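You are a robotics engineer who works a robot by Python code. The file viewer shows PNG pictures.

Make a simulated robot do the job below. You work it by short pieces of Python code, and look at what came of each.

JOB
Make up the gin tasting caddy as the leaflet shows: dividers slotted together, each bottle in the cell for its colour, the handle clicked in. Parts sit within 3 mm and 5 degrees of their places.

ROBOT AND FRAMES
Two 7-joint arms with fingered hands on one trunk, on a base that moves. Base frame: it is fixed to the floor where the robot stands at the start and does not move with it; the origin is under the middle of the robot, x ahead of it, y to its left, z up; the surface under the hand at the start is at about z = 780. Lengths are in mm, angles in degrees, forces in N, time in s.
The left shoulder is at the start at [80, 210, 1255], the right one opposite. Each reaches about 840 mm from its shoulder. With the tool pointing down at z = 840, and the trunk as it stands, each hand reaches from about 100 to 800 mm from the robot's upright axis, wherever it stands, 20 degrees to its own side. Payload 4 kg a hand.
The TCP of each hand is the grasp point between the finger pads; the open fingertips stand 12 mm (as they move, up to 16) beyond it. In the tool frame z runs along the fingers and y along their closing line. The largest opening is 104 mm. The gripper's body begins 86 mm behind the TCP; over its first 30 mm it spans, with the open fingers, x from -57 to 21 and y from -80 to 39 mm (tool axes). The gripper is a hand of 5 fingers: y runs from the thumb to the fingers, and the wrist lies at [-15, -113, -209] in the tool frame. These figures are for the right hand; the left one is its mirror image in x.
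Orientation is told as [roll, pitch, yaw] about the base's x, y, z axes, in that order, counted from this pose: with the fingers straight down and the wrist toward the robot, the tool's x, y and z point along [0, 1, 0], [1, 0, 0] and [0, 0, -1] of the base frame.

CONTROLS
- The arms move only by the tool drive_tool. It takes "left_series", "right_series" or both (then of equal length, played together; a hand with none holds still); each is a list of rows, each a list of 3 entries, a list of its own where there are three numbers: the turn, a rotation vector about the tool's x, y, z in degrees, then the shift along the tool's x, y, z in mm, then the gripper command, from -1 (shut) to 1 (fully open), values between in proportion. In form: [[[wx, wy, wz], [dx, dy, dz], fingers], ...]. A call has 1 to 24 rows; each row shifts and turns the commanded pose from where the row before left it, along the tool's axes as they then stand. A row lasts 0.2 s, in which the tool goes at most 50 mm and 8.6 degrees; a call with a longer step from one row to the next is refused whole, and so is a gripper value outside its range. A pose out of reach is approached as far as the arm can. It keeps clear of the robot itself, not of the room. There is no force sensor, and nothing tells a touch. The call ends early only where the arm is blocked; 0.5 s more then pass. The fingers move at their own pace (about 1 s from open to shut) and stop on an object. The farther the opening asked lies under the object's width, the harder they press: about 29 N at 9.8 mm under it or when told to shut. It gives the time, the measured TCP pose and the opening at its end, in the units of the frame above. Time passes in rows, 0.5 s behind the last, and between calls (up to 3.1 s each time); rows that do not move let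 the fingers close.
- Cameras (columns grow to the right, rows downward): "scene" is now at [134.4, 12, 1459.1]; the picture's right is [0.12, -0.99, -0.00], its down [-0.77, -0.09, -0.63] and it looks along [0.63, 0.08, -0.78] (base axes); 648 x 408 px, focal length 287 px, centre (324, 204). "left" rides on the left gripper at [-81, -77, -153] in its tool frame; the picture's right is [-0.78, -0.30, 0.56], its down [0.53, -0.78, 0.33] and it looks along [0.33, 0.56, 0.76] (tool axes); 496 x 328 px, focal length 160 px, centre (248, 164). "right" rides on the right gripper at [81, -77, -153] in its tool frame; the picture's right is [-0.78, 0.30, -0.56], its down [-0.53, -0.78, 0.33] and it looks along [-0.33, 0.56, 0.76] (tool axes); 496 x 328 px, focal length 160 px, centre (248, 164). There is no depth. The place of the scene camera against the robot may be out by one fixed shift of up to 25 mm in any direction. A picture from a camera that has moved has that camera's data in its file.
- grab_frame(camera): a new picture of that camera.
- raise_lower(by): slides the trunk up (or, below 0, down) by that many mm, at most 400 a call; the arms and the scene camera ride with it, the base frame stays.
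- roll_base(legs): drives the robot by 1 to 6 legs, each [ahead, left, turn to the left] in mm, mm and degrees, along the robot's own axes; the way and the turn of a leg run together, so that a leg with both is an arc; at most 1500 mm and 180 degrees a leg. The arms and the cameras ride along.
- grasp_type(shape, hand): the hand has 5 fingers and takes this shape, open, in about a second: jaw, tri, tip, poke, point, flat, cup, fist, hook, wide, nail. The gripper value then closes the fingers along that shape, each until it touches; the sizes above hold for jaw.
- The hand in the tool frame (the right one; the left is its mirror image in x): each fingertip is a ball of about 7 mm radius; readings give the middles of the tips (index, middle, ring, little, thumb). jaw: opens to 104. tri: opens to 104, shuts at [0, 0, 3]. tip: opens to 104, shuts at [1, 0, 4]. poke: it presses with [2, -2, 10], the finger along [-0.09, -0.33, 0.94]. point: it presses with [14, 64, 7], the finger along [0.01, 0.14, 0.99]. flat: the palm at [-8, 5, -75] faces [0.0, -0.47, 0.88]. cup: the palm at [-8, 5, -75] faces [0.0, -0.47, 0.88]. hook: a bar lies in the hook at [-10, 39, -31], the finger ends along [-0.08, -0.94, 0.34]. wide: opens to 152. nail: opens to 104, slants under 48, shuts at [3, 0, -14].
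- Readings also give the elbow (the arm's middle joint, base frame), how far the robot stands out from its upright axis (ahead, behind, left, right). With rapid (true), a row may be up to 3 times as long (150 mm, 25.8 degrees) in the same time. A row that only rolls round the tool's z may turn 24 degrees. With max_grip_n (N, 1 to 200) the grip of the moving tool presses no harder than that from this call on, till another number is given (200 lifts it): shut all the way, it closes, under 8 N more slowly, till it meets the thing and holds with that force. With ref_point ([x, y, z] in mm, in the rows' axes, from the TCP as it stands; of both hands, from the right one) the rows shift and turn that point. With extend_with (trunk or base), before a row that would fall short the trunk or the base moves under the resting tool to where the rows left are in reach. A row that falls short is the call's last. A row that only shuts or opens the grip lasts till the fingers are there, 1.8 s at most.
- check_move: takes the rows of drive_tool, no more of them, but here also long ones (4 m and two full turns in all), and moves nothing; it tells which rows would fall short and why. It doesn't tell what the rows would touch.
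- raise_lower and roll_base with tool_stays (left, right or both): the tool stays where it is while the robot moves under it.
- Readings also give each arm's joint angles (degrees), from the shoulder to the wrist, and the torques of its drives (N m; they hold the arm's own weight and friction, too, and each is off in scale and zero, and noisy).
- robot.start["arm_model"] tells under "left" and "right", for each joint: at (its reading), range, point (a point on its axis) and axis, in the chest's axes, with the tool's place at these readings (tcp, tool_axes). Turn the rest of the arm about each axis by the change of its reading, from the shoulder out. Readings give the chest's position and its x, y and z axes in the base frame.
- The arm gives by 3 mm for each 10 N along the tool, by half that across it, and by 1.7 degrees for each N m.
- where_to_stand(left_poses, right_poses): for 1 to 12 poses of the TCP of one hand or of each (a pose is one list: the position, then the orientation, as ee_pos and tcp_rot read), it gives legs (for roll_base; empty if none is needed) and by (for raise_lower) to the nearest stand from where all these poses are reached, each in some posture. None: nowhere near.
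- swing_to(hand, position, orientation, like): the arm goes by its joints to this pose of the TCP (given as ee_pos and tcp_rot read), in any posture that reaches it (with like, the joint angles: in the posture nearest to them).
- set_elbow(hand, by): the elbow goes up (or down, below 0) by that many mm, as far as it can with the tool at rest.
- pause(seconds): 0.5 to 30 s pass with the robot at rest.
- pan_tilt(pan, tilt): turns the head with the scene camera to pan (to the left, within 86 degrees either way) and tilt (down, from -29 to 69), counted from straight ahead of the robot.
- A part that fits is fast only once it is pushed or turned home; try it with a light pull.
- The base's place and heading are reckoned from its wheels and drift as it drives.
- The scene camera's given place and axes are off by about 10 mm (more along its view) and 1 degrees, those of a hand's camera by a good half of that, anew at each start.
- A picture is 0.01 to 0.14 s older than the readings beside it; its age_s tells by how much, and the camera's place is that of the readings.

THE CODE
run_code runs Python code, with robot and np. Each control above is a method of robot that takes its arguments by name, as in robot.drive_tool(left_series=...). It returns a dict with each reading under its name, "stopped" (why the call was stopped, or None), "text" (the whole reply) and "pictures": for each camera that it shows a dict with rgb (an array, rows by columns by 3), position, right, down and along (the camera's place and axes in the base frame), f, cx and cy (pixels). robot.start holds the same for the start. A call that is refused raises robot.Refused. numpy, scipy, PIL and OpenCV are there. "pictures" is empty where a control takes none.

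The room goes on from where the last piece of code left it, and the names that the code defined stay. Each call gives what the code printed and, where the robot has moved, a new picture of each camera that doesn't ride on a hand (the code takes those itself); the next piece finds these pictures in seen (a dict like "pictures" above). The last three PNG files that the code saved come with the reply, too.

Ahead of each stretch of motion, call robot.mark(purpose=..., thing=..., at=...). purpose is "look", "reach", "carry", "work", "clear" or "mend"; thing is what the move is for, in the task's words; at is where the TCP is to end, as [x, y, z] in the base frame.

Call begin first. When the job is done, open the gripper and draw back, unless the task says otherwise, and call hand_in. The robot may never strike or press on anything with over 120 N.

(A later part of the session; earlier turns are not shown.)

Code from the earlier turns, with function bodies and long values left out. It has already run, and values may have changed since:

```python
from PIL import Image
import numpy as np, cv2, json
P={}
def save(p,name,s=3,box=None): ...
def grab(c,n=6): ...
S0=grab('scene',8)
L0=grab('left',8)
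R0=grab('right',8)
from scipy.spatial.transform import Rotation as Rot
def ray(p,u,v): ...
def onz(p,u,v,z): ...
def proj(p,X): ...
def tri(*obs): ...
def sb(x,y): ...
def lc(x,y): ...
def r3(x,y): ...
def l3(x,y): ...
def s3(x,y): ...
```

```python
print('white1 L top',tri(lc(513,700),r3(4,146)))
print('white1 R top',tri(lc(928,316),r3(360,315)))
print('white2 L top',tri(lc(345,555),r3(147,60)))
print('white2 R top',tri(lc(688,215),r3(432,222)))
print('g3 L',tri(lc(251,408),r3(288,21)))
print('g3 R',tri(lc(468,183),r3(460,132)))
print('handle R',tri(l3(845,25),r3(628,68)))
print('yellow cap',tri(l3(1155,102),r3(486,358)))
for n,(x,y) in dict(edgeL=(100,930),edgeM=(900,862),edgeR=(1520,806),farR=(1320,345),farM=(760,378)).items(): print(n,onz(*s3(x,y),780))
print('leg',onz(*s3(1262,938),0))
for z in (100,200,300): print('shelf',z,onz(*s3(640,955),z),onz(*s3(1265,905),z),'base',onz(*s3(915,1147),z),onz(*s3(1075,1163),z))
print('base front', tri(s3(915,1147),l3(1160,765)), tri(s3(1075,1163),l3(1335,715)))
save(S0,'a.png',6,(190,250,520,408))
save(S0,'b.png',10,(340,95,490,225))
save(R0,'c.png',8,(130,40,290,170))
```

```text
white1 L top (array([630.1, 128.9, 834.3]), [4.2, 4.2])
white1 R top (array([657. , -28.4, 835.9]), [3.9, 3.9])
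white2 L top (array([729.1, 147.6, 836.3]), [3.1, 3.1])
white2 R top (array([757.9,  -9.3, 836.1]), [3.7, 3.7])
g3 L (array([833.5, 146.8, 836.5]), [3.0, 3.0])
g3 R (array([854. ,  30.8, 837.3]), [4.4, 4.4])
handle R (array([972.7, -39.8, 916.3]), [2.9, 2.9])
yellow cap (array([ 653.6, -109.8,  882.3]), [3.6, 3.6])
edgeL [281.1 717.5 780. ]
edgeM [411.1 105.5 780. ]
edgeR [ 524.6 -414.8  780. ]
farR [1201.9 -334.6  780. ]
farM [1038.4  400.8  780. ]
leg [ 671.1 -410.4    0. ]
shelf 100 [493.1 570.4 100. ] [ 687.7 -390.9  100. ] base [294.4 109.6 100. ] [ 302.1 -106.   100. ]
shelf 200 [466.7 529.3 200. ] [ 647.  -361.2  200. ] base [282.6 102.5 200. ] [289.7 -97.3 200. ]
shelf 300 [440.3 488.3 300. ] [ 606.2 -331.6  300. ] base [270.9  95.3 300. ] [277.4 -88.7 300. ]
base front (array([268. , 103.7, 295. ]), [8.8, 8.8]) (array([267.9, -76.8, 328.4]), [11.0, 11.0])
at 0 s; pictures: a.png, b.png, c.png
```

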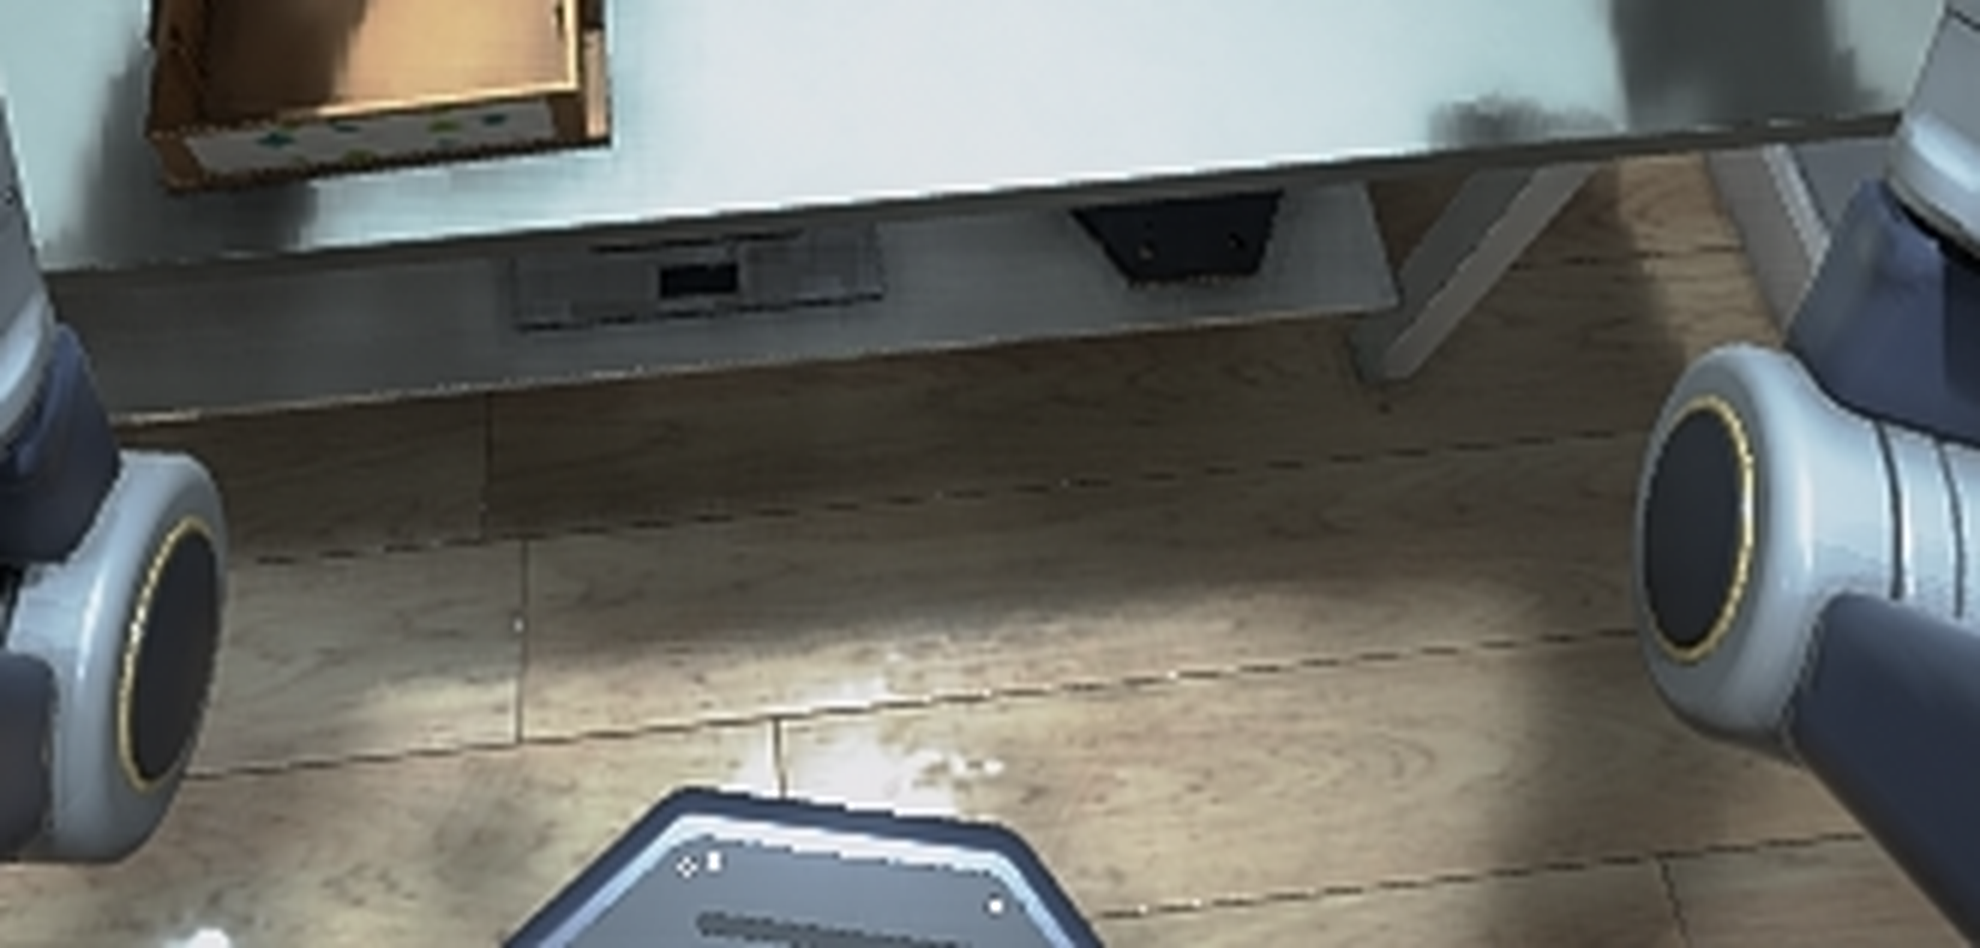

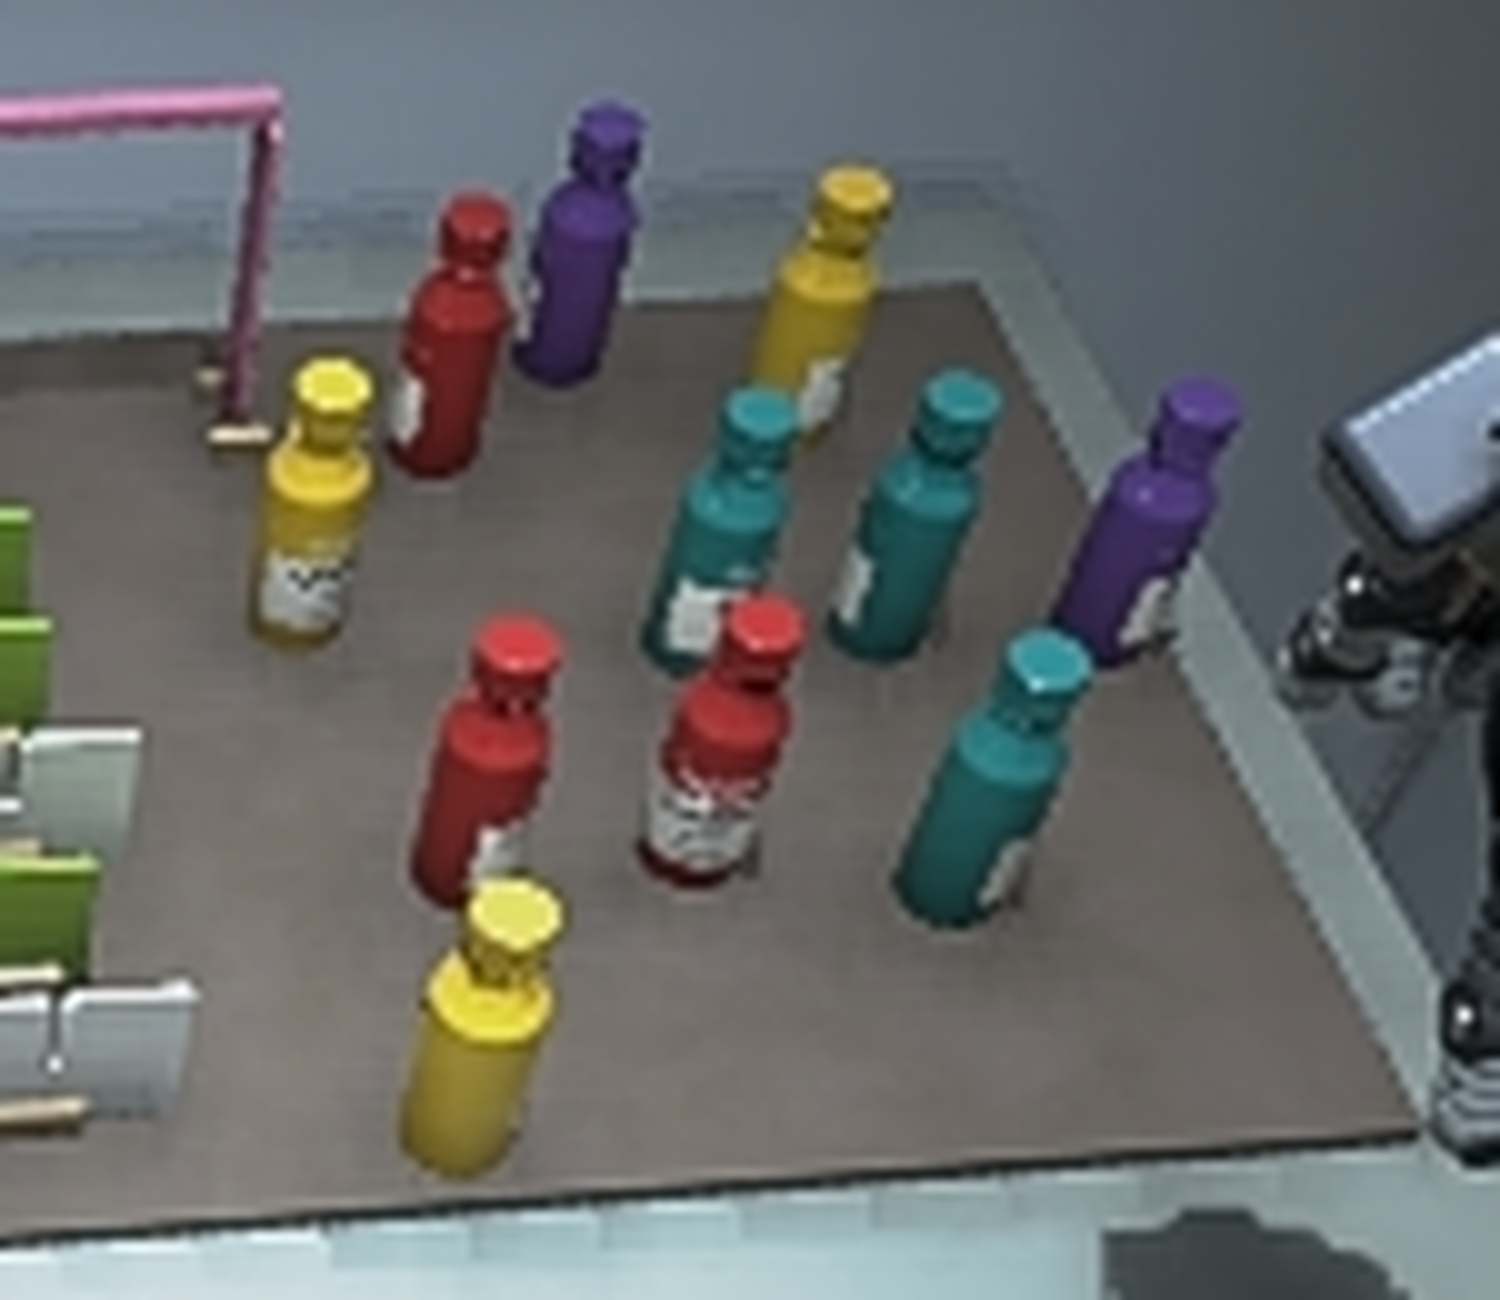

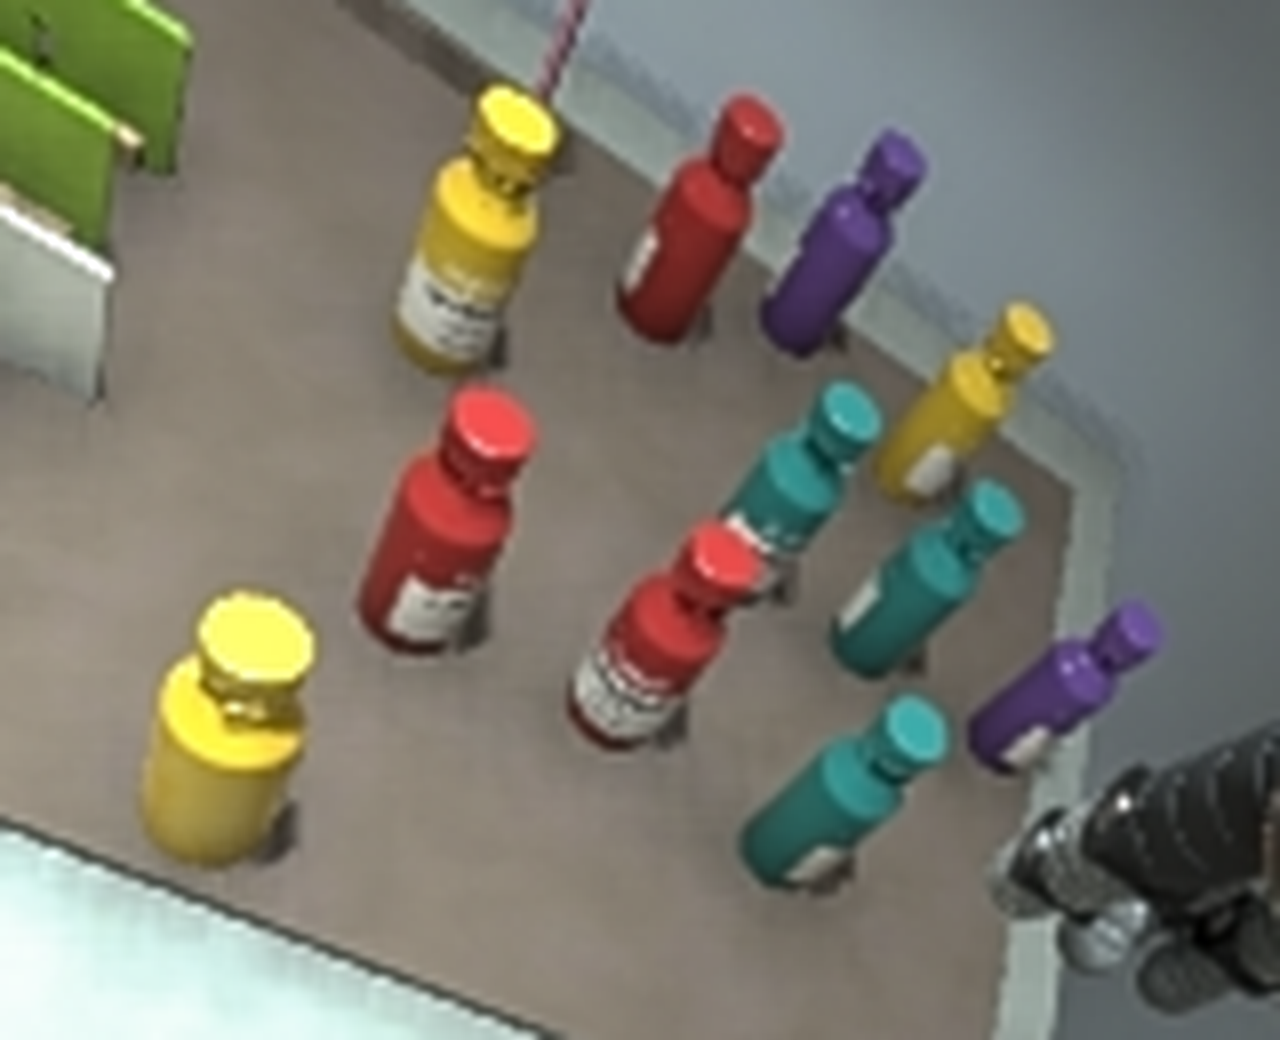

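```python
from scipy.optimize import least_squares
def sB(x,y): return (S0,340+x/10,95+y/10)
def rC(x,y): return (R0,130+x/8,40+y/8)
obs0={
'w1L':[sb(928,925),lc(513,700),r3(4,146)],'w1R':[sb(1437,888),lc(928,316),r3(360,315)],
'w2L':[sb(916,690),lc(345,555),r3(147,60)],'w2R':[sb(1387,660),lc(688,215),r3(432,222)],
'g1L':[sb(985,798),lc(473,577),r3(126,126)],'g1R':[sb(1348,775),lc(748,316),r3(363,245)],
'g2L':[sb(970,580),lc(314,461),r3(243,50)],'g2R':[sb(1305,560),lc(546,222),r3(433,168)],
'g3L':[sb(962,483),lc(251,408),r3(288,21)],'g3R':[sb(1287,461),lc(468,183),r3(460,132)],
'hL':[sb(1025,115),lc(93,120)],'hR':[sb(1507,88),l3(845,25),r3(628,68)],
'matNL':[sb(812,1143),lc(552,930)],'matFL':[sb(797,337),lc(76,455)],'matNR':[sB(1418,1130),r3(752,568)],'matFR':[sB(975,283),rC(1072,488)],
'cFR':[sb(757,1132),lc(527,958)],'cNR':[sb(775,1528),lc(862,1278)],'cNL':[sb(135,1592),lc(365,1675)],
'Y1':[sB(516,912),rC(256,640),l3(1155,102)],'R1':[sB(518,647),rC(491,424),l3(1062,52)],'R2':[sB(765,622),rC(724,556)],'T1':[sB(1050,660),rC(915,728)],
'Y2':[sB(333,384),rC(518,120),l3(925,66)],'T2':[sB(762,412),rC(850,410)],'T3':[sB(962,395),rC(997,508)],'P1':[sB(1201,403),rC(1134,627)],
'R3':[sB(477,214),rC(752,120)],'P2':[sB(611,122),rC(900,153)],'Y3':[sB(856,187),rC(1029,328)],'P3':[sb(1112,292),lc(250,176)],
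'lfTR':[s3(731,228),l3(514,226)],'lfTL':[s3(268,240),l3(296,503)]}
def adj(p,e):
    # e: shift in the camera's axes, small turn in camera axes (deg)
    C=np.stack([p['right'],p['down'],p['along']],1); u,_,vt=np.linalg.svd(C); C=u@vt
    C2=C@Rot.from_rotvec(np.radians(e[3:6])).as_matrix()
    q=dict(p); q['position']=p['position']+C@e[:3]; q['right'],q['down'],q['along']=C2.T; return q
names=list(obs0)
X0=np.array([tri(*obs0[n])[0] for n in names])
caps=[n for n in names if n[0] in 'YRTP']
def res(x):
    E=x[:18].reshape(3,6); X=x[18:].reshape(-1,3)
    cams={id(S0):adj(S0,E[0]),id(L0):adj(L0,E[1]),id(R0):adj(R0,E[2])}
    r=[]
    for n,Xi in zip(names,X):
        for p,u,v in obs0[n]: r+=list((proj(cams[id(p)],Xi)[0]-[u-.5,v-.5])/0.4)
    r+=list(E[0]/[15,15,18,.7,.7,.7])+list(E[1]/[3,3,4,.4,.4,.4])+list(E[2]/[3,3,4,.4,.4,.4])
    for grp in (caps,[n for n in names if n[0] in 'wg'],[n for n in names if n[:3]=='mat'],['cFR','cNR','cNL'],['hL','hR']):
        z=np.array([X[names.index(n),2] for n in grp]); r+=list((z-z.mean())/0.5)
    r.append((X[names.index('matNL'),2]-783)/5)
    return np.array(r)
s=least_squares(res,np.r_[np.zeros(18),X0.ravel()])
print(s.x[:18].reshape(3,6).round(2), np.sqrt(np.mean(s.fun**2)))
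W0=dict(zip(names,s.x[18:].reshape(-1,3)))
a=np.degrees(np.arctan2(*(W0['matNR']-W0['matNL'])[:2]*[1,-1]));print('mat yaw',a)
Rt=Rot.from_euler('z',a,degrees=True).as_matrix()
for n in names: print(n,W0[n],Rt.T@W0[n])
```

```text
[[ 1.3  4.6 -4.  -1.2  0.1  0.9]
 [-1.7 -1.7  1.4 -0.2  0.1 -0.2]
 [-0.7  2.3 -0.3  0.1  0.1 -0.4]] 0.4548821877641112
mat yaw 10.928333890379744
w1L [629.6 128.7 834.8] [642.6   7.  834.8]
w1R [658.  -27.5 835.2] [ 640.8 -151.7  835.2]
w2L [728.7 148.9 835.2] [743.7   8.  835.2]
w2R [758.7  -7.6 835.2] [ 743.5 -151.3  835.2]
g1L [680.6 118.6 835.5] [690.8 -12.6 835.5]
g1R [704.1   3.6 835.4] [ 692.  -129.9  835.4]
g2L [783.1 139.1 835.2] [795.3 -11.9 835.2]
g2R [805.2  22.9 835. ] [ 794.9 -130.2  835. ]
g3L [833.2 148.7 835.3] [846.3 -11.9 835.3]
g3R [856.1  33.4 835.4] [ 846.9 -129.5  835.4]
hL [942.3 136.4 915.2] [951.  -44.7 915.2]
hR [974.9 -36.5 915.2] [ 950.3 -220.7  915.2]
matNL [576.9 161.6 783.3] [597.1  49.3 783.3]
matFL [973.4 240.2 783.3] [1001.2   51.3  783.3]
matNR [ 683.5 -390.7  783.3] [ 597.1 -513.2  783.3]
matFR [1081.3 -315.   783.3] [1002.  -514.2  783.3]
cFR [548.2 168.6 829.7] [570.2  61.6 829.7]
cNR [424.1 139.5 829.7] [442.8  56.6 829.7]
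cNL [387.7 302.8 829.7] [438.1 223.8 829.7]
Y1 [ 654.4 -109.1  881.4] [ 621.9 -231.2  881.4]
R1 [ 757.3 -114.4  881.7] [ 721.9 -255.9  881.7]
R2 [ 774.4 -186.   881.5] [ 725.1 -329.5  881.5]
T1 [ 766.4 -265.5  881.6] [ 702.2 -406.   881.6]
Y2 [872.  -60.6 881.7] [ 844.6 -224.8  881.7]
T2 [ 871.1 -193.5  881.6] [ 818.6 -355.1  881.6]
T3 [ 885.1 -256.7  881.5] [ 820.4 -419.9  881.5]
P1 [ 887.1 -329.1  881.6] [ 808.6 -491.3  881.6]
R3 [ 965.3 -107.8  881.6] [ 927.3 -288.9  881.6]
P2 [1022.7 -155.   881.6] [ 974.8 -346.1  881.6]
Y3 [ 993.  -235.2  881.6] [ 930.4 -419.2  881.6]
P3 [887.2  99.1 881.6] [889.9 -70.9 881.6]
lfTR [ 885.3  326.2 1043.1] [ 931.1  152.5 1043.1]
lfTL [ 822.4  750.4 1045.1] [ 949.8  580.9 1045.1]
at 0 s; pictures: none, as the robot has not moved
```

```python
RB=np.array([[0,1,0],[1,0,0],[0,0,-1.]]).T
def RM(rpy): return Rot.from_euler('xyz',rpy,degrees=True).as_matrix()@RB
def RPY(R): return Rot.from_matrix(R@RB.T).as_euler('xyz',degrees=True)
ST=robot.start
def pose(h,st=None):
    st=st or ST; return np.array(st[h+'_ee_pos'],float),RM(st[h+'_tcp_rot'])
def rel(p0,R0_,p1,R1,g):
    return [list(map(float,np.degrees(Rot.from_matrix(R0_.T@R1).as_rotvec()))),list(map(float,R0_.T@(np.array(p1)-p0))),float(g)]
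def chk(h,wps,g=0):
    p,R=pose(h);rows=[]
    for q,rpy in wps:
        R1=RM(rpy);rows.append(rel(p,R,q,R1,g));p,R=np.array(q,float),R1
    return robot.check_move(**{h+'_series':rows})
r=chk('left',[((427,-62,900),(0,0,0)),((632,-62,825),(0,0,0)),((500,-62,900),(0,0,0)),((269,152,900),(0,0,0)),((269,152,825),(0,0,0)),((289,152,900),(0,0,-90)),((289,112,825),(0,0,-90))]);print(r)
r=chk('right',[((700,-330,950),(0,0,0)),((760,-336,875),(0,0,-10)),((700,-336,950),(0,0,0)),((329,212,950),(0,0,70)),((329,212,875),(0,0,70)),((249,212,950),(0,0,70)),((249,212,875),(0,0,70))]);print(r['text'])
r=chk('right',[((735,-123,950),(0,0,0)),((735,-123,910),(0,0,0)),((735,-123,1000),(0,0,0)),((289,152,1000),(0,0,0)),((289,152,915),(0,0,0))]);print(r['text'])
def T(x,y,z): return list(Rt@np.array([x,y,z]))
r=robot.where_to_stand(right_poses=[T(975,-346,875)+[0,0,0],T(809,-491,875)+[0,0,-10],T(544,202,875)+[0,0,80],T(464,202,950)+[0,0,80],T(950,-133,915)+[0,0,11],T(504,142,915)+[0,0,11]]);print(r)
r=robot.where_to_stand(right_poses=[T(975,-346,875)+[0,0,0],T(809,-491,875)+[0,0,-10],T(544,202,875)+[0,0,80],T(464,202,950)+[0,0,80]],left_poses=[T(950,-133,915)+[0,0,11],T(504,142,915)+[0,0,11]]);print(r)
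```

```text
{'stopped': None, 'text': 'every row is in reach\nleft fingertips at the last pose, as now bent (base frame): [[280.0, 54.0, 823.0], [297.0, 53.0, 822.0], [314.0, 52.0, 826.0], [329.0, 55.0, 845.0], [286.0, 171.0, 824.0]]', 'every row is in reach': '', 'left fingertips at the last pose, as now bent (base frame)': [[280.0, 54.0, 823.0], [297.0, 53.0, 822.0], [314.0, 52.0, 826.0], [329.0, 55.0, 845.0], [286.0, 171.0, 824.0]], 'pictures': {}}
right hand would fall short: row 2, 6, 7 (row 2: joint 4 at its end (1 is at the shoulder); short by 5.0 mm and 0.0 degrees; the last pose is in reach with the trunk moved by 100.0 mm; with extend_with the robot looks for a place from which the rows are in reach)
right fingertips at the last pose, as now bent (base frame): [[263.0, 269.0, 871.0], [279.0, 265.0, 870.0], [295.0, 259.0, 874.0], [308.0, 252.0, 893.0], [228.0, 157.0, 872.0]]
every row is in reach
right fingertips at the last pose, as now bent (base frame): [[346.0, 159.0, 911.0], [347.0, 142.0, 910.0], [347.0, 125.0, 914.0], [345.0, 110.0, 933.0], [229.0, 153.0, 912.0]]
{'stopped': None, 'text': 'legs: [[225.0, 0.0, 0.0], [0.0, 0.0, 30.0]]\nby: -100.0', 'legs': [[225.0, 0.0, 0.0], [0.0, 0.0, 30.0]], 'by': -100.0, 'pictures': {}}
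{'stopped': None, 'text': 'legs: None\nby: None', 'legs': None, 'by': None, 'pictures': {}}
at 0 s; pictures: scene
```

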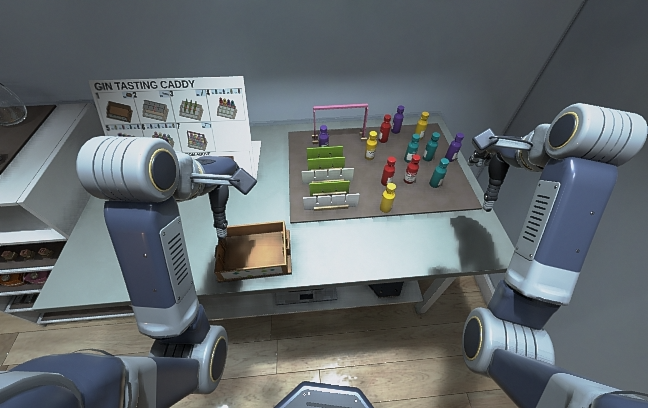

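```python
def ok(r): return r['text'].startswith('every')
for (sx,sy,sh) in [(215,-10,0),(215,20,0),(215,30,8),(200,0,15),(225,40,0)]:
    Rz=Rot.from_euler('z',sh,degrees=True).as_matrix()
    def L(x,y,z): return Rz.T@np.array([x-sx,y-sy,z])
    print('stand',sx,sy,sh)
    for c in [(464,202),(544,202),(464,82)]:
        s_=''
        for yaw in (0,15,30,45,60,75,90):
            r=chk('right',[(L(700,-200,980),(0,0,0)),(L(*c,980),(0,0,yaw-sh)),(L(*c,875),(0,0,yaw-sh))]); s_+=' %d:%s'%(yaw,'ok' if ok(r) else r['text'].split('(')[0][29:].strip())
        print(c,s_)
    for c in [(975,-346),(930,-419),(809,-491)]:
        s_=''
        for yaw in (-30,-15,0,15,30):
            r=chk('right',[(L(700,-200,980),(0,0,0)),(L(*c,950),(0,0,yaw-sh)),(L(*c,875),(0,0,yaw-sh))]); s_+=' %d:%s'%(yaw,'ok' if ok(r) else r['text'].split('short by')[1][:6])
        print(c,s_)
```

```text
stand 215 -10 0
(464, 202)  0:row 2, 3 15:row 2, 3 30:row 2, 3 45:row 2, 3 60:row 2, 3 75:row 2, 3 90:row 2, 3
(544, 202)  0:row 2, 3 15:row 2, 3 30:row 2, 3 45:ok 60:ok 75:ok 90:ok
(464, 82)  0:ok 15:ok 30:ok 45:ok 60:ok 75:ok 90:ok
(975, -346)  -30: 13.0  -15:ok 0: 25.0  15: 6.0 m 30: 25.0 
(930, -419)  -30:ok -15:ok 0:ok 15: 20.0  30: 13.0 
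(809, -491)  -30:ok -15:ok 0:ok 15:ok 30:ok
stand 215 20 0
(464, 202)  0:row 2, 3 15:row 2, 3 30:row 2, 3 45:row 2, 3 60:row 2, 3 75:row 2, 3 90:row 2, 3
(544, 202)  0:row 2, 3 15:ok 30:ok 45:ok 60:ok 75:ok 90:ok
(464, 82)  0:ok 15:ok 30:ok 45:ok 60:ok 75:ok 90:ok
(975, -346)  -30: 33.0  -15: 26.0  0: 61.0  15: 13.0  30: 33.0 
(930, -419)  -30:ok -15:ok 0:ok 15: 75.0  30: 24.0 
(809, -491)  -30:ok -15:ok 0:ok 15:ok 30:ok
stand 215 30 8
(464, 202)  0:row 3 15:ok 30:ok 45:ok 60:ok 75:ok 90:ok
(544, 202)  0:ok 15:ok 30:ok 45:ok 60:ok 75:ok 90:ok
(464, 82)  0:ok 15:ok 30:ok 45:ok 60:ok 75:ok 90:ok
(975, -346)  -30:ok -15:ok 0:ok 15: 50.0  30: 19.0 
(930, -419)  -30:ok -15:ok 0:ok 15: 13.0  30: 13.0 
(809, -491)  -30:ok -15:ok 0:ok 15:ok 30:ok
stand 200 0 15
(464, 202)  0:ok 15:ok 30:ok 45:ok 60:ok 75:ok 90:ok
(544, 202)  0:ok 15:ok 30:ok 45:ok 60:ok 75:ok 90:ok
(464, 82)  0:ok 15:ok 30:ok 45:ok 60:ok 75:ok 90:ok
(975, -346)  -30:ok -15:ok 0:ok 15:ok 30: 7.0 m
(930, -419)  -30:ok -15:ok 0:ok 15:ok 30: 63.0 
(809, -491)  -30:ok -15:ok 0:ok 15:ok 30:ok
stand 225 40 0
(464, 202)  0:row 2, 3 15:row 3 30:row 3 45:row 2, 3 60:row 2, 3 75:row 2, 3 90:row 2, 3
(544, 202)  0:row 3 15:ok 30:ok 45:ok 60:ok 75:ok 90:ok
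(464, 82)  0:ok 15:ok 30:ok 45:ok 60:ok 75:ok 90:ok
(975, -346)  -30: 11.0  -15: 11.0  0: 46.0  15: 12.0  30: 31.0 
(930, -419)  -30:ok -15:ok 0:ok 15: 75.0  30: 24.0 
(809, -491)  -30:ok -15:ok 0:ok 15:ok 30:ok
at 0 s; pictures: scene
```

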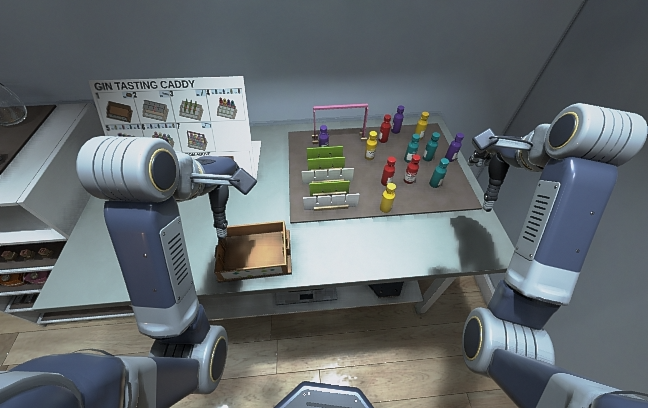

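```python
from scipy.spatial.transform import Slerp
CMD={h:pose(h) for h in ('left','right')}
GR={'left':1.0,'right':1.0}
def upd(r):
    global ST
    if 'right_ee_pos' in r: ST=r
    return r
def show(r,h='right'):
    print('t',r.get('clock'),'stopped',r['stopped'],'| pos',r[h+'_ee_pos'],'rot',r[h+'_tcp_rot'],'open',r[h+'_opening'],'| cmd',CMD[h][0],RPY(CMD[h][1]),'| q',r[h+'_joint angles'],'chest z',r['chest position'][2])
def plan(h,wps,v=45.,w=8.,blend=35.,v0=0.45,v1=0.35):
    # wps: (pos,R or None,grip or None[,speed]); corners are rounded, the speed eases in and out
    p,R=CMD[h];g=GR[h];K=[(p,R,g,v)]
    for wp in wps:
        p=np.array(wp[0],float);R=R if wp[1] is None else wp[1];g=g if wp[2] is None else wp[2];K.append((p,R,g,wp[3] if len(wp)>3 else v))
    n=len(K)-1;Ps=np.array([k[0] for k in K]);sl=Slerp(range(n+1),Rot.from_matrix([k[1] for k in K]))
    Ls=np.maximum(np.linalg.norm(np.diff(Ps,axis=0),axis=1),1e-6)
    u=np.linspace(0,n,200*n+1);X=np.stack([np.interp(u,range(n+1),Ps[:,i]) for i in range(3)],1)
    for j in range(1,n):
        b=min(blend,0.45*Ls[j-1],0.45*Ls[j]);ua,ub=j-b/Ls[j-1],j+b/Ls[j]
        A=Ps[j]+(Ps[j-1]-Ps[j])*b/Ls[j-1];B=Ps[j]+(Ps[j+1]-Ps[j])*b/Ls[j]
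        m=(u>ua)&(u<ub);t=np.where(u[m]<j,(u[m]-ua)/(j-ua)/2,.5+(u[m]-j)/(ub-j)/2)[:,None];X[m]=(1-t)**2*A+2*t*(1-t)*Ps[j]+t*t*B
    Rs=sl(u);vs=np.array([K[min(int(x)+1,n)][3] for x in u[:-1]])
    dt=np.maximum(np.linalg.norm(np.diff(X,axis=0),axis=1)/vs,np.degrees((Rs[:-1].inv()*Rs[1:]).magnitude())/w)+1e-9
    tt=np.r_[0,np.cumsum(dt)];Tt=tt[-1]
    N=1
    while True:
        wt=np.ones(N);wt[0]=v0;wt[-1]=min(wt[-1],v1)
        if N>3: wt[-2]=min(1,v1+0.4)
        if wt.sum()>=Tt: break
        N+=1
    us=np.interp(np.cumsum(wt)/wt.sum()*Tt,tt,u)
    out=[]
    for x in us: out.append((np.array([np.interp(x,u,X[:,i]) for i in range(3)]),sl(min(x,n)).as_matrix(),float(np.interp(x,range(n+1),[k[2] for k in K]))))
    return out
def torows(h,pl):
    p,R=CMD[h];rows=[]
    for q,R1,g in pl: rows.append(rel(p,R,q,R1,g));p,R=q,R1
    return rows
def play(h,pl,check=True,**kw):
    while pl:
        part,pl=pl[:24],pl[24:]
        rows=torows(h,part)
        if check:
            c=robot.check_move(**{h+'_series':rows})
            if not ok(c): print('NOT RUN:',c['text']); raise RuntimeError('reach')
        r=upd(robot.drive_tool(**{h+'_series':rows},**kw))
        CMD[h]=part[-1][:2];GR[h]=part[-1][2]
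        if r['stopped']: print(r['text']);CMD[h]=pose(h,r);raise RuntimeError('stopped')
    show(r,h);return r
def go(h,wps,v=45.,w=8.,blend=35.,v0=.45,v1=.35,**kw): return play(h,plan(h,wps,v,w,blend,v0,v1),**kw)
robot.mark(purpose='look',thing='leaflet',at=[430,300,960])
r=go('left',[((430,300,960),RM((0,0,-60)),None)])
print(r['text'])
# one arc to the stand
goal=np.array(T(200,0,0));th=np.radians(a+15);print(goal,np.degrees(th))
```

```text
t 2.9 stopped None | pos [426.8, 299.8, 959.1] rot [-0.1, 0.1, -60.1] open 103.7 | cmd [430. 300. 960.] [  0.   0. -60.] | q [43.1, 29.2, -13.4, 96.5, 49.6, -115.5, -65.1] chest z 1255.1
clock: 2.9
left_ee_pos: [426.8, 299.8, 959.1]
left_tcp_rot: [-0.1, 0.1, -60.1]
left_opening: 103.7
left_shape: jaw
left_fingertips: [[-6.8, 58.0, 3.2], [11.5, 59.2, 4.0], [27.7, 60.2, -0.3], [42.7, 57.2, -19.2], [0.0, -59.3, 1.9]]
left_joint angles: [43.1, 29.2, -13.4, 96.5, 49.6, -115.5, -65.1]
left_joint torques: [-0.37, 6.48, 0.61, 4.21, 0.74, 0.18, 0.03]
left_elbow: [171.5, 301.5, 980.5]
right_ee_pos: [545.7, -261.4, 1027.7]
right_tcp_rot: [0.0, 0.0, 0.0]
right_opening: 103.5
right_shape: jaw
right_fingertips: [[6.7, 57.7, 2.9], [-10.8, 58.8, 4.1], [-28.1, 58.8, 0.3], [-42.5, 57.0, -19.2], [-0.2, -59.3, 2.3]]
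right_joint angles: [9.6, 37.4, 1.5, 99.6, 5.9, -100.5, -8.0]
right_joint torques: [-0.11, 11.52, -0.86, 7.3, 0.1, 1.06, 0.04]
right_elbow: [242.9, -237.6, 1002.5]
left joints allow a turn about the tool's z of: [140.0, -130.0]
trunk travel left (down, up): [-630.0, 210.0]
robot x, y, heading: [-1.0, 1.6, -0.1]
stands out: [622.0, 270.0, 459.0, 323.0]
chest position: [2.6, 0.1, 1255.1]
chest axes: [[1.0, 0.0, -0.0025], [0.0, 1.0, -0.0003], [0.0025, 0.0003, 1.0]]
head pan, tilt: [6.9, 50.8]
[196.4  37.9   0. ] 25.928333890379744
at 3 s; pictures: scene
```

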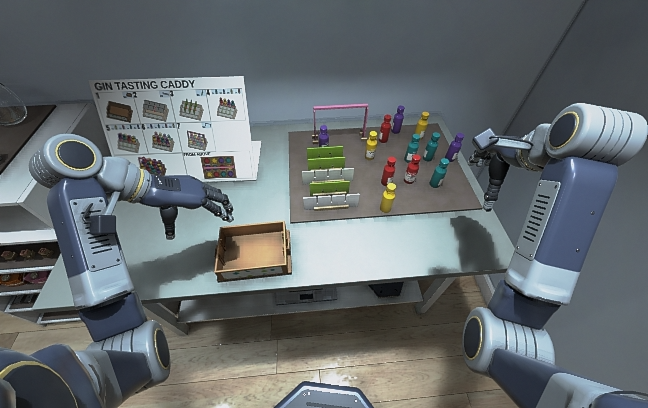

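```python
S1=grab('scene',6);L1=grab('left',6)
robot.mark(purpose='reach',thing='long divider',at=[802,41,1027])
r=upd(robot.roll_base(legs=[[200,-5,26]]))
print(r['text'])
CMD={h:pose(h) for h in ('left','right')}
S2=grab('scene',8);L2=grab('left',6);R2=grab('right',6)
save(S2,'a.png',3);save(L2,'b.png',3);save(R2,'c.png',3)
```

```text
clock: 5.3
left_ee_pos: [448.3, 497.4, 960.2]
left_tcp_rot: [0.0, 0.1, -34.1]
left_opening: 103.7
left_shape: jaw
left_fingertips: [[-6.8, 58.0, 3.2], [11.5, 59.2, 4.0], [27.7, 60.2, -0.3], [42.7, 57.2, -19.2], [0.0, -59.3, 1.9]]
left_joint angles: [43.1, 29.1, -13.4, 96.8, 49.6, -115.5, -65.2]
left_joint torques: [0.79, 6.01, 1.01, 4.13, 0.82, 0.12, 0.0]
left_elbow: [217.5, 385.5, 981.3]
right_ee_pos: [801.6, 47.8, 1026.6]
right_tcp_rot: [-0.1, 0.1, 26.2]
right_opening: 103.5
right_shape: jaw
right_fingertips: [[6.7, 57.7, 2.9], [-10.8, 58.8, 4.1], [-28.1, 58.8, 0.3], [-42.5, 57.0, -19.2], [-0.2, -59.3, 2.3]]
right_joint angles: [9.6, 37.4, 1.5, 99.7, 5.9, -100.5, -8.0]
right_joint torques: [0.11, 11.01, -0.64, 7.69, 0.16, 0.99, 0.03]
right_elbow: [524.0, -63.0, 1002.4]
trunk travel left (down, up): [-630.0, 210.0]
robot x, y, heading: [198.0, 38.9, 26.1]
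stands out: [622.0, 270.0, 459.0, 323.0]
chest position: [199.7, 41.7, 1254.7]
chest axes: [[0.8977, 0.4407, -0.0025], [-0.4407, 0.8977, -0.0003], [0.0021, 0.0014, 1.0]]
head pan, tilt: [6.9, 50.8]
at 5 s; pictures: scene, a.png, b.png, c.png
```

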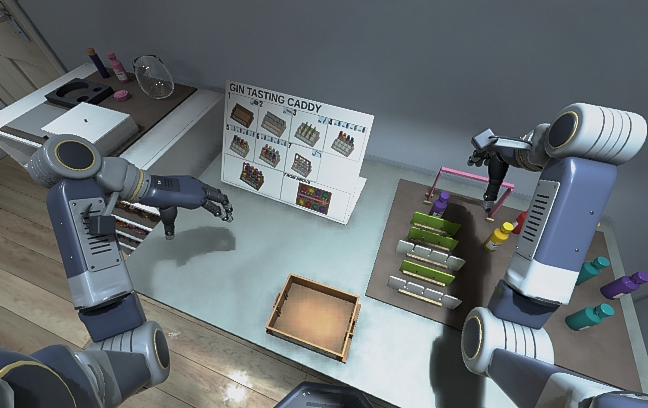

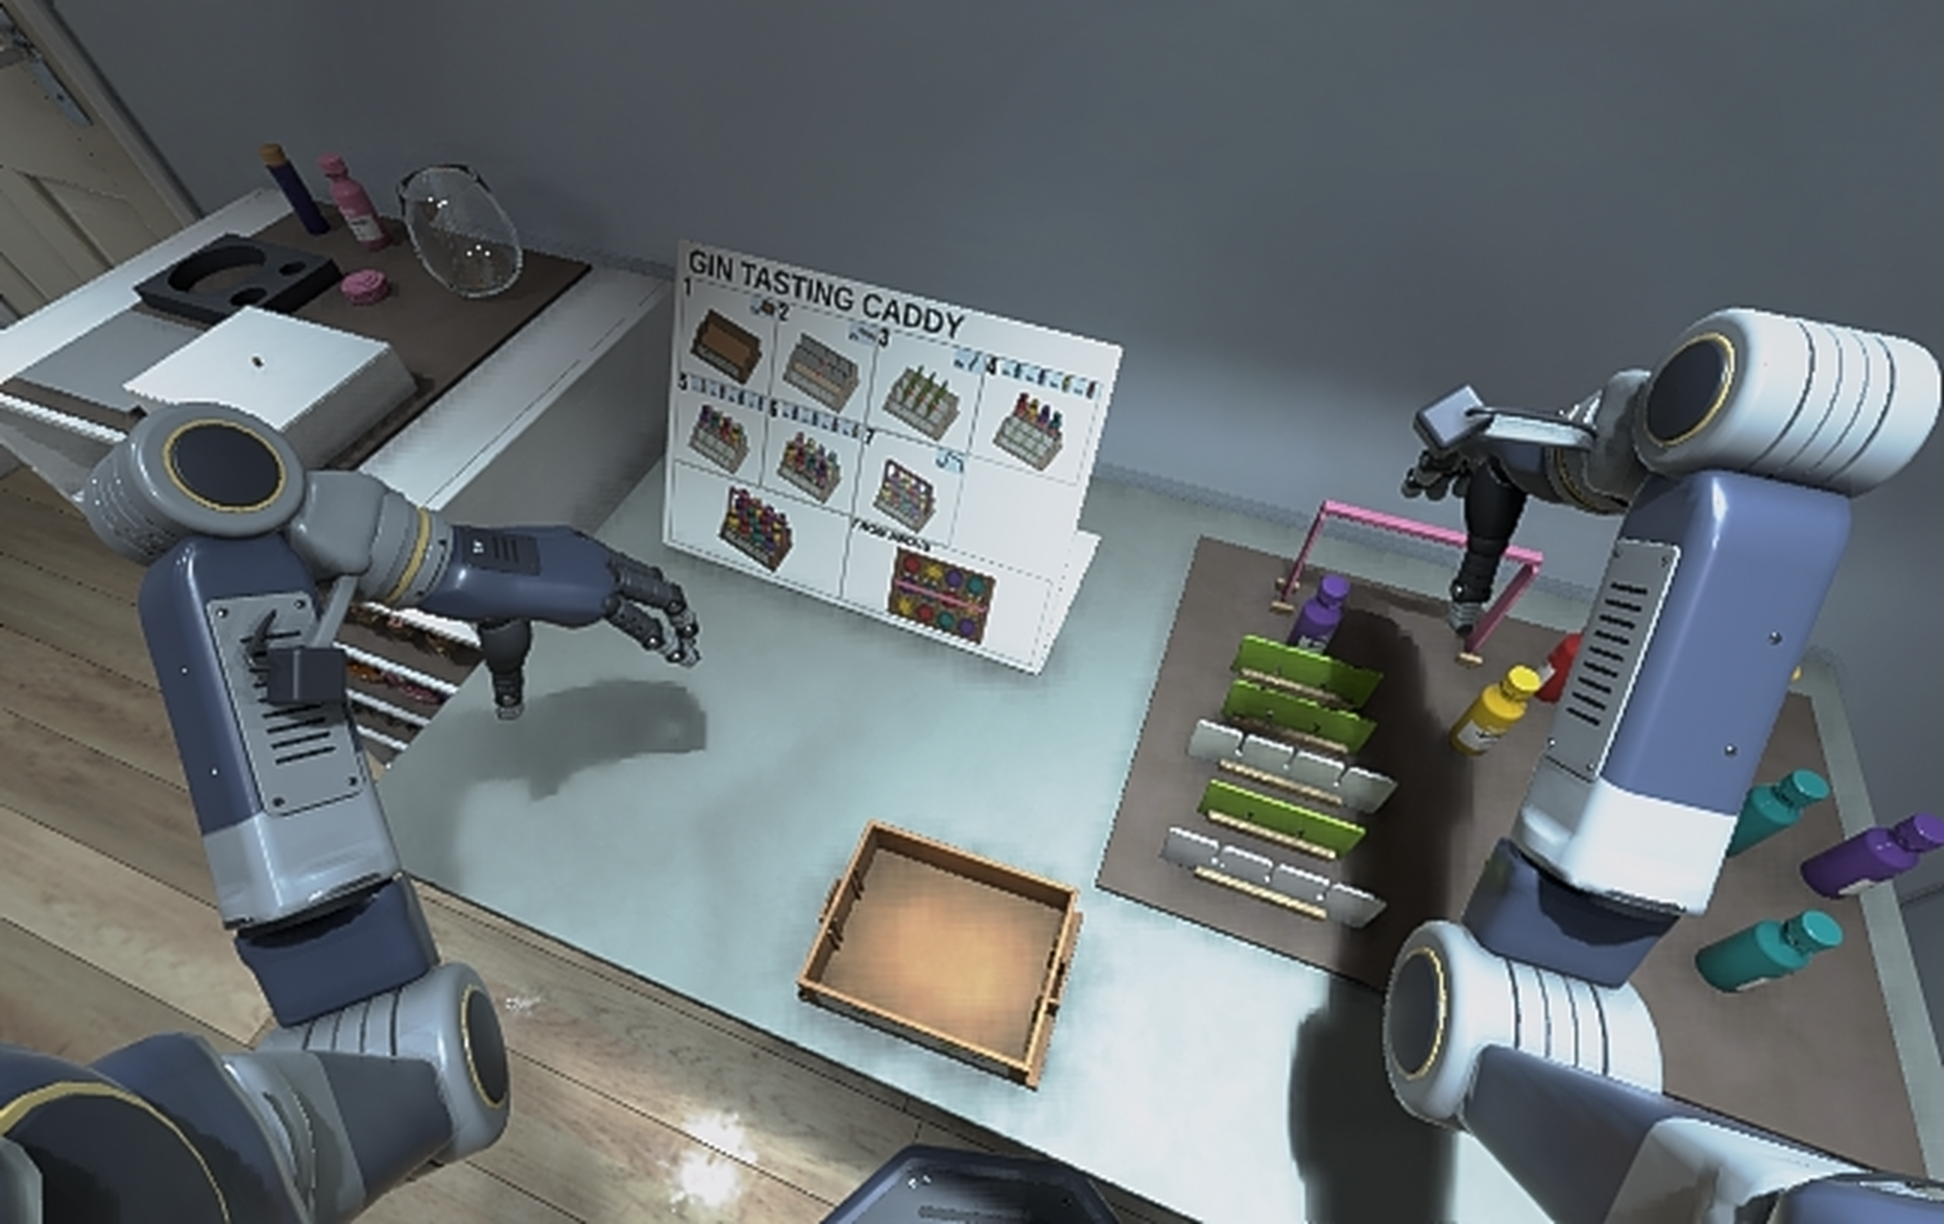

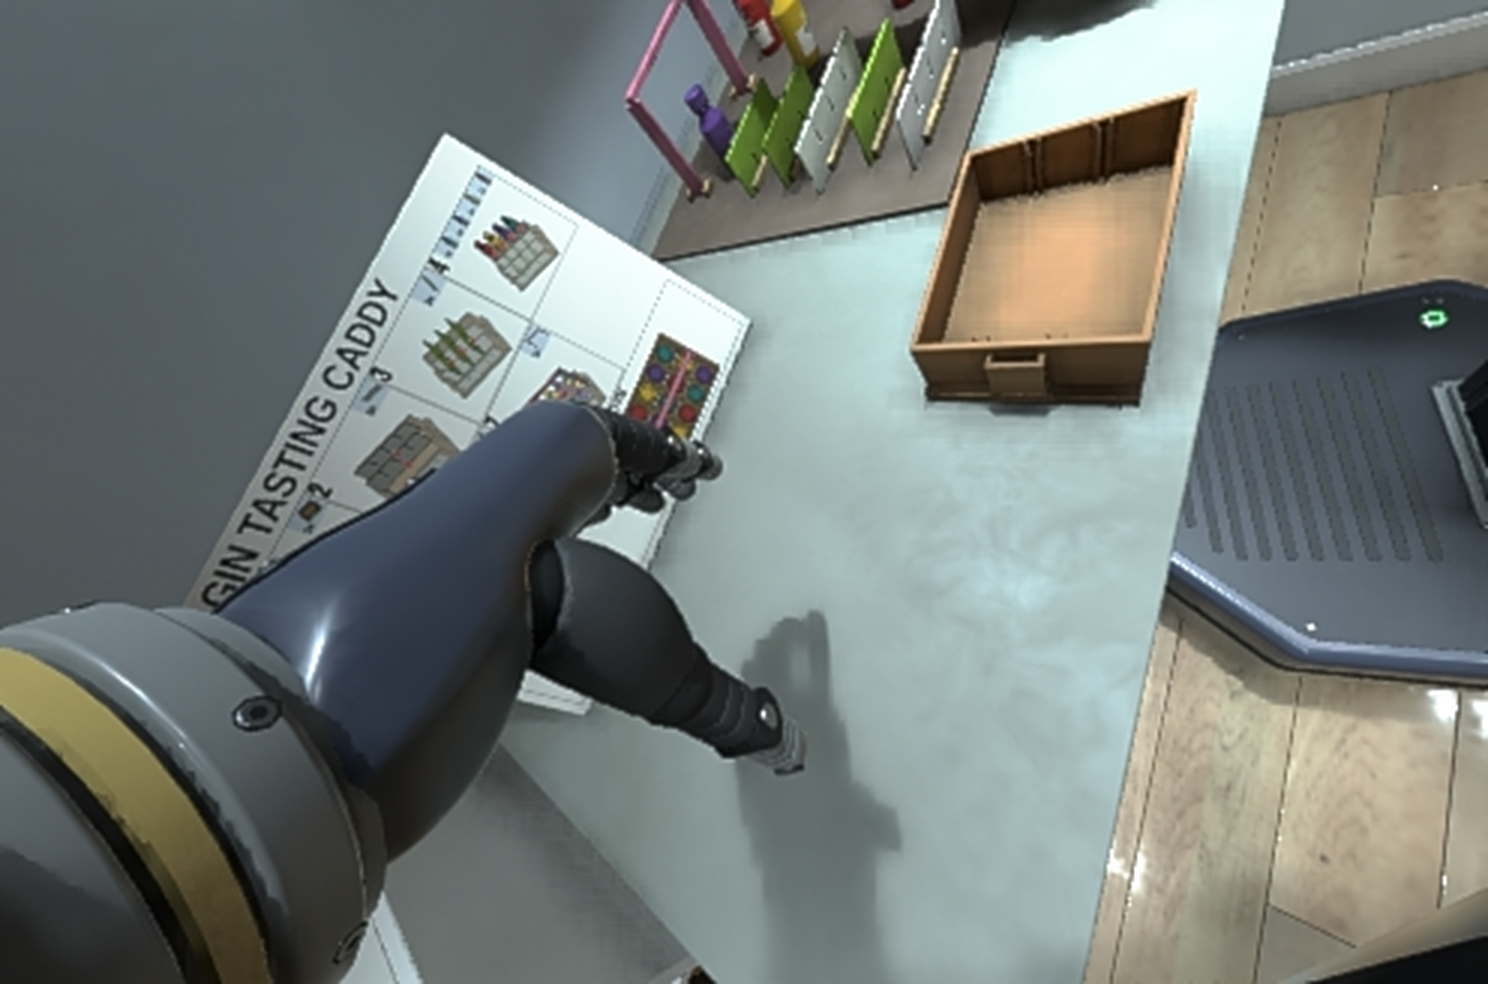

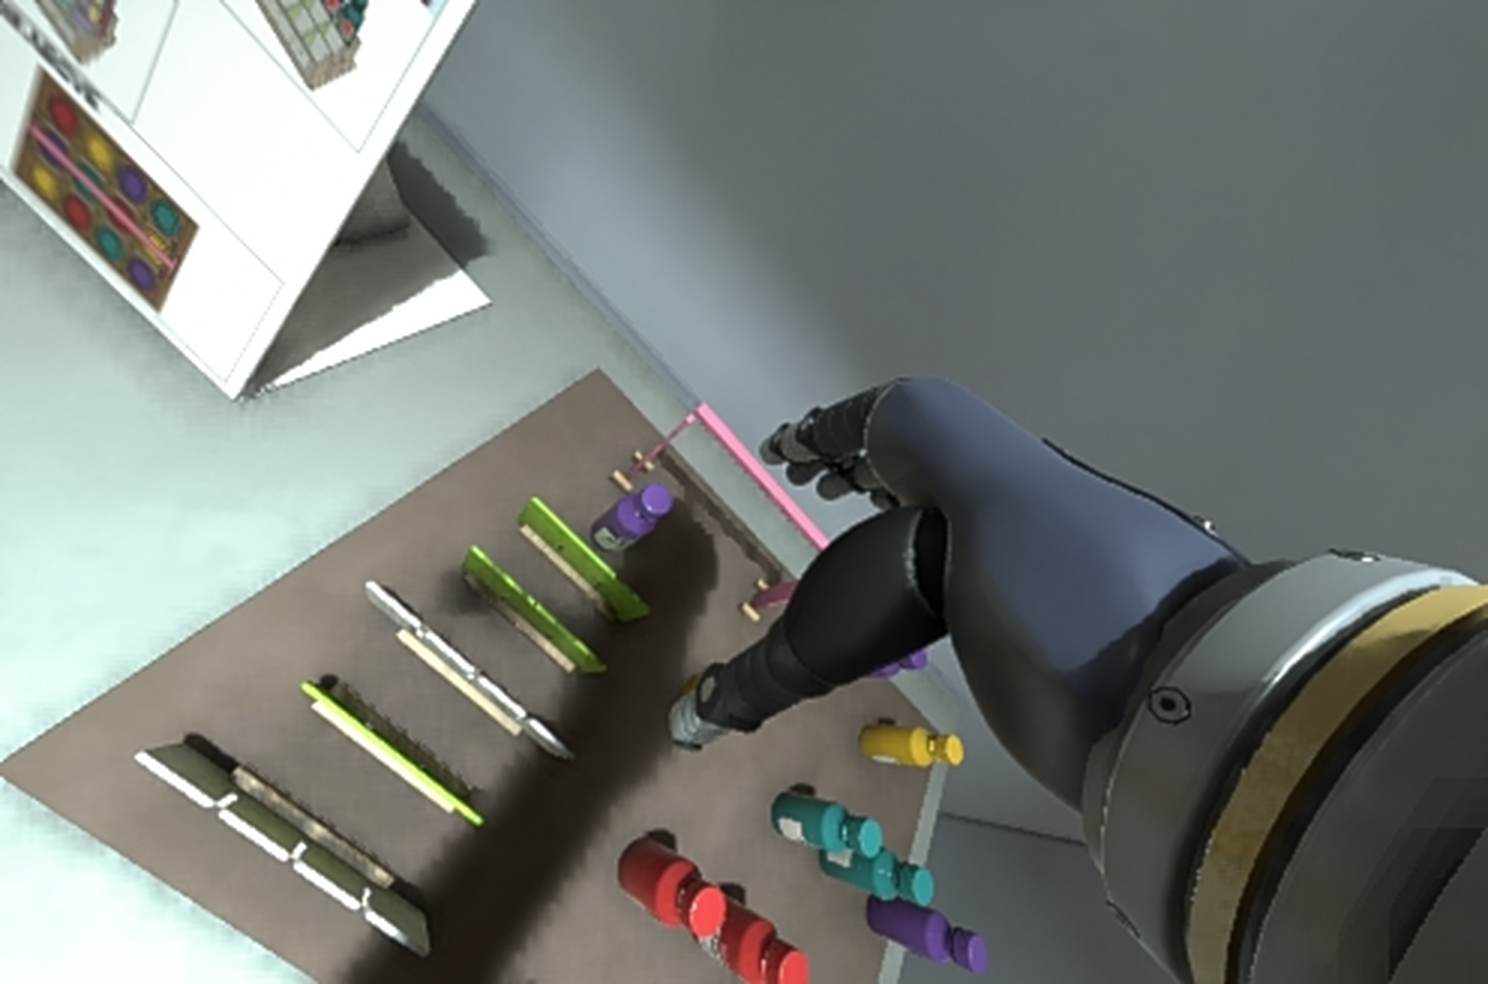

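```python
def warp(p,quad,size):
    src=np.float32(quad)-0.5;dst=np.float32([[0,0],[size[0],0],size,[0,size[1]]])
    return cv2.warpPerspective(p['rgb'],cv2.getPerspectiveTransform(src,dst),size,flags=cv2.INTER_LANCZOS4)
Image.fromarray(warp(S2,np.array([[682,240],[1122,347],[1037,673],[663,541]])/3,(1800,1300))).save('a.png')
A=warp(R2,np.array([[41,66],[199,228],[160,311],[9,165]])/3,(800,600))
B=warp(S2,np.array([[896,549],[996,577],[983,642],[888,612]])/3,(800,600))
Image.fromarray(np.hstack([A,B])).save('b.png')
save(L2,'c.png',12,(295,20,410,145))
```

```text
at 5 s; pictures: a.png, b.png, c.png
```

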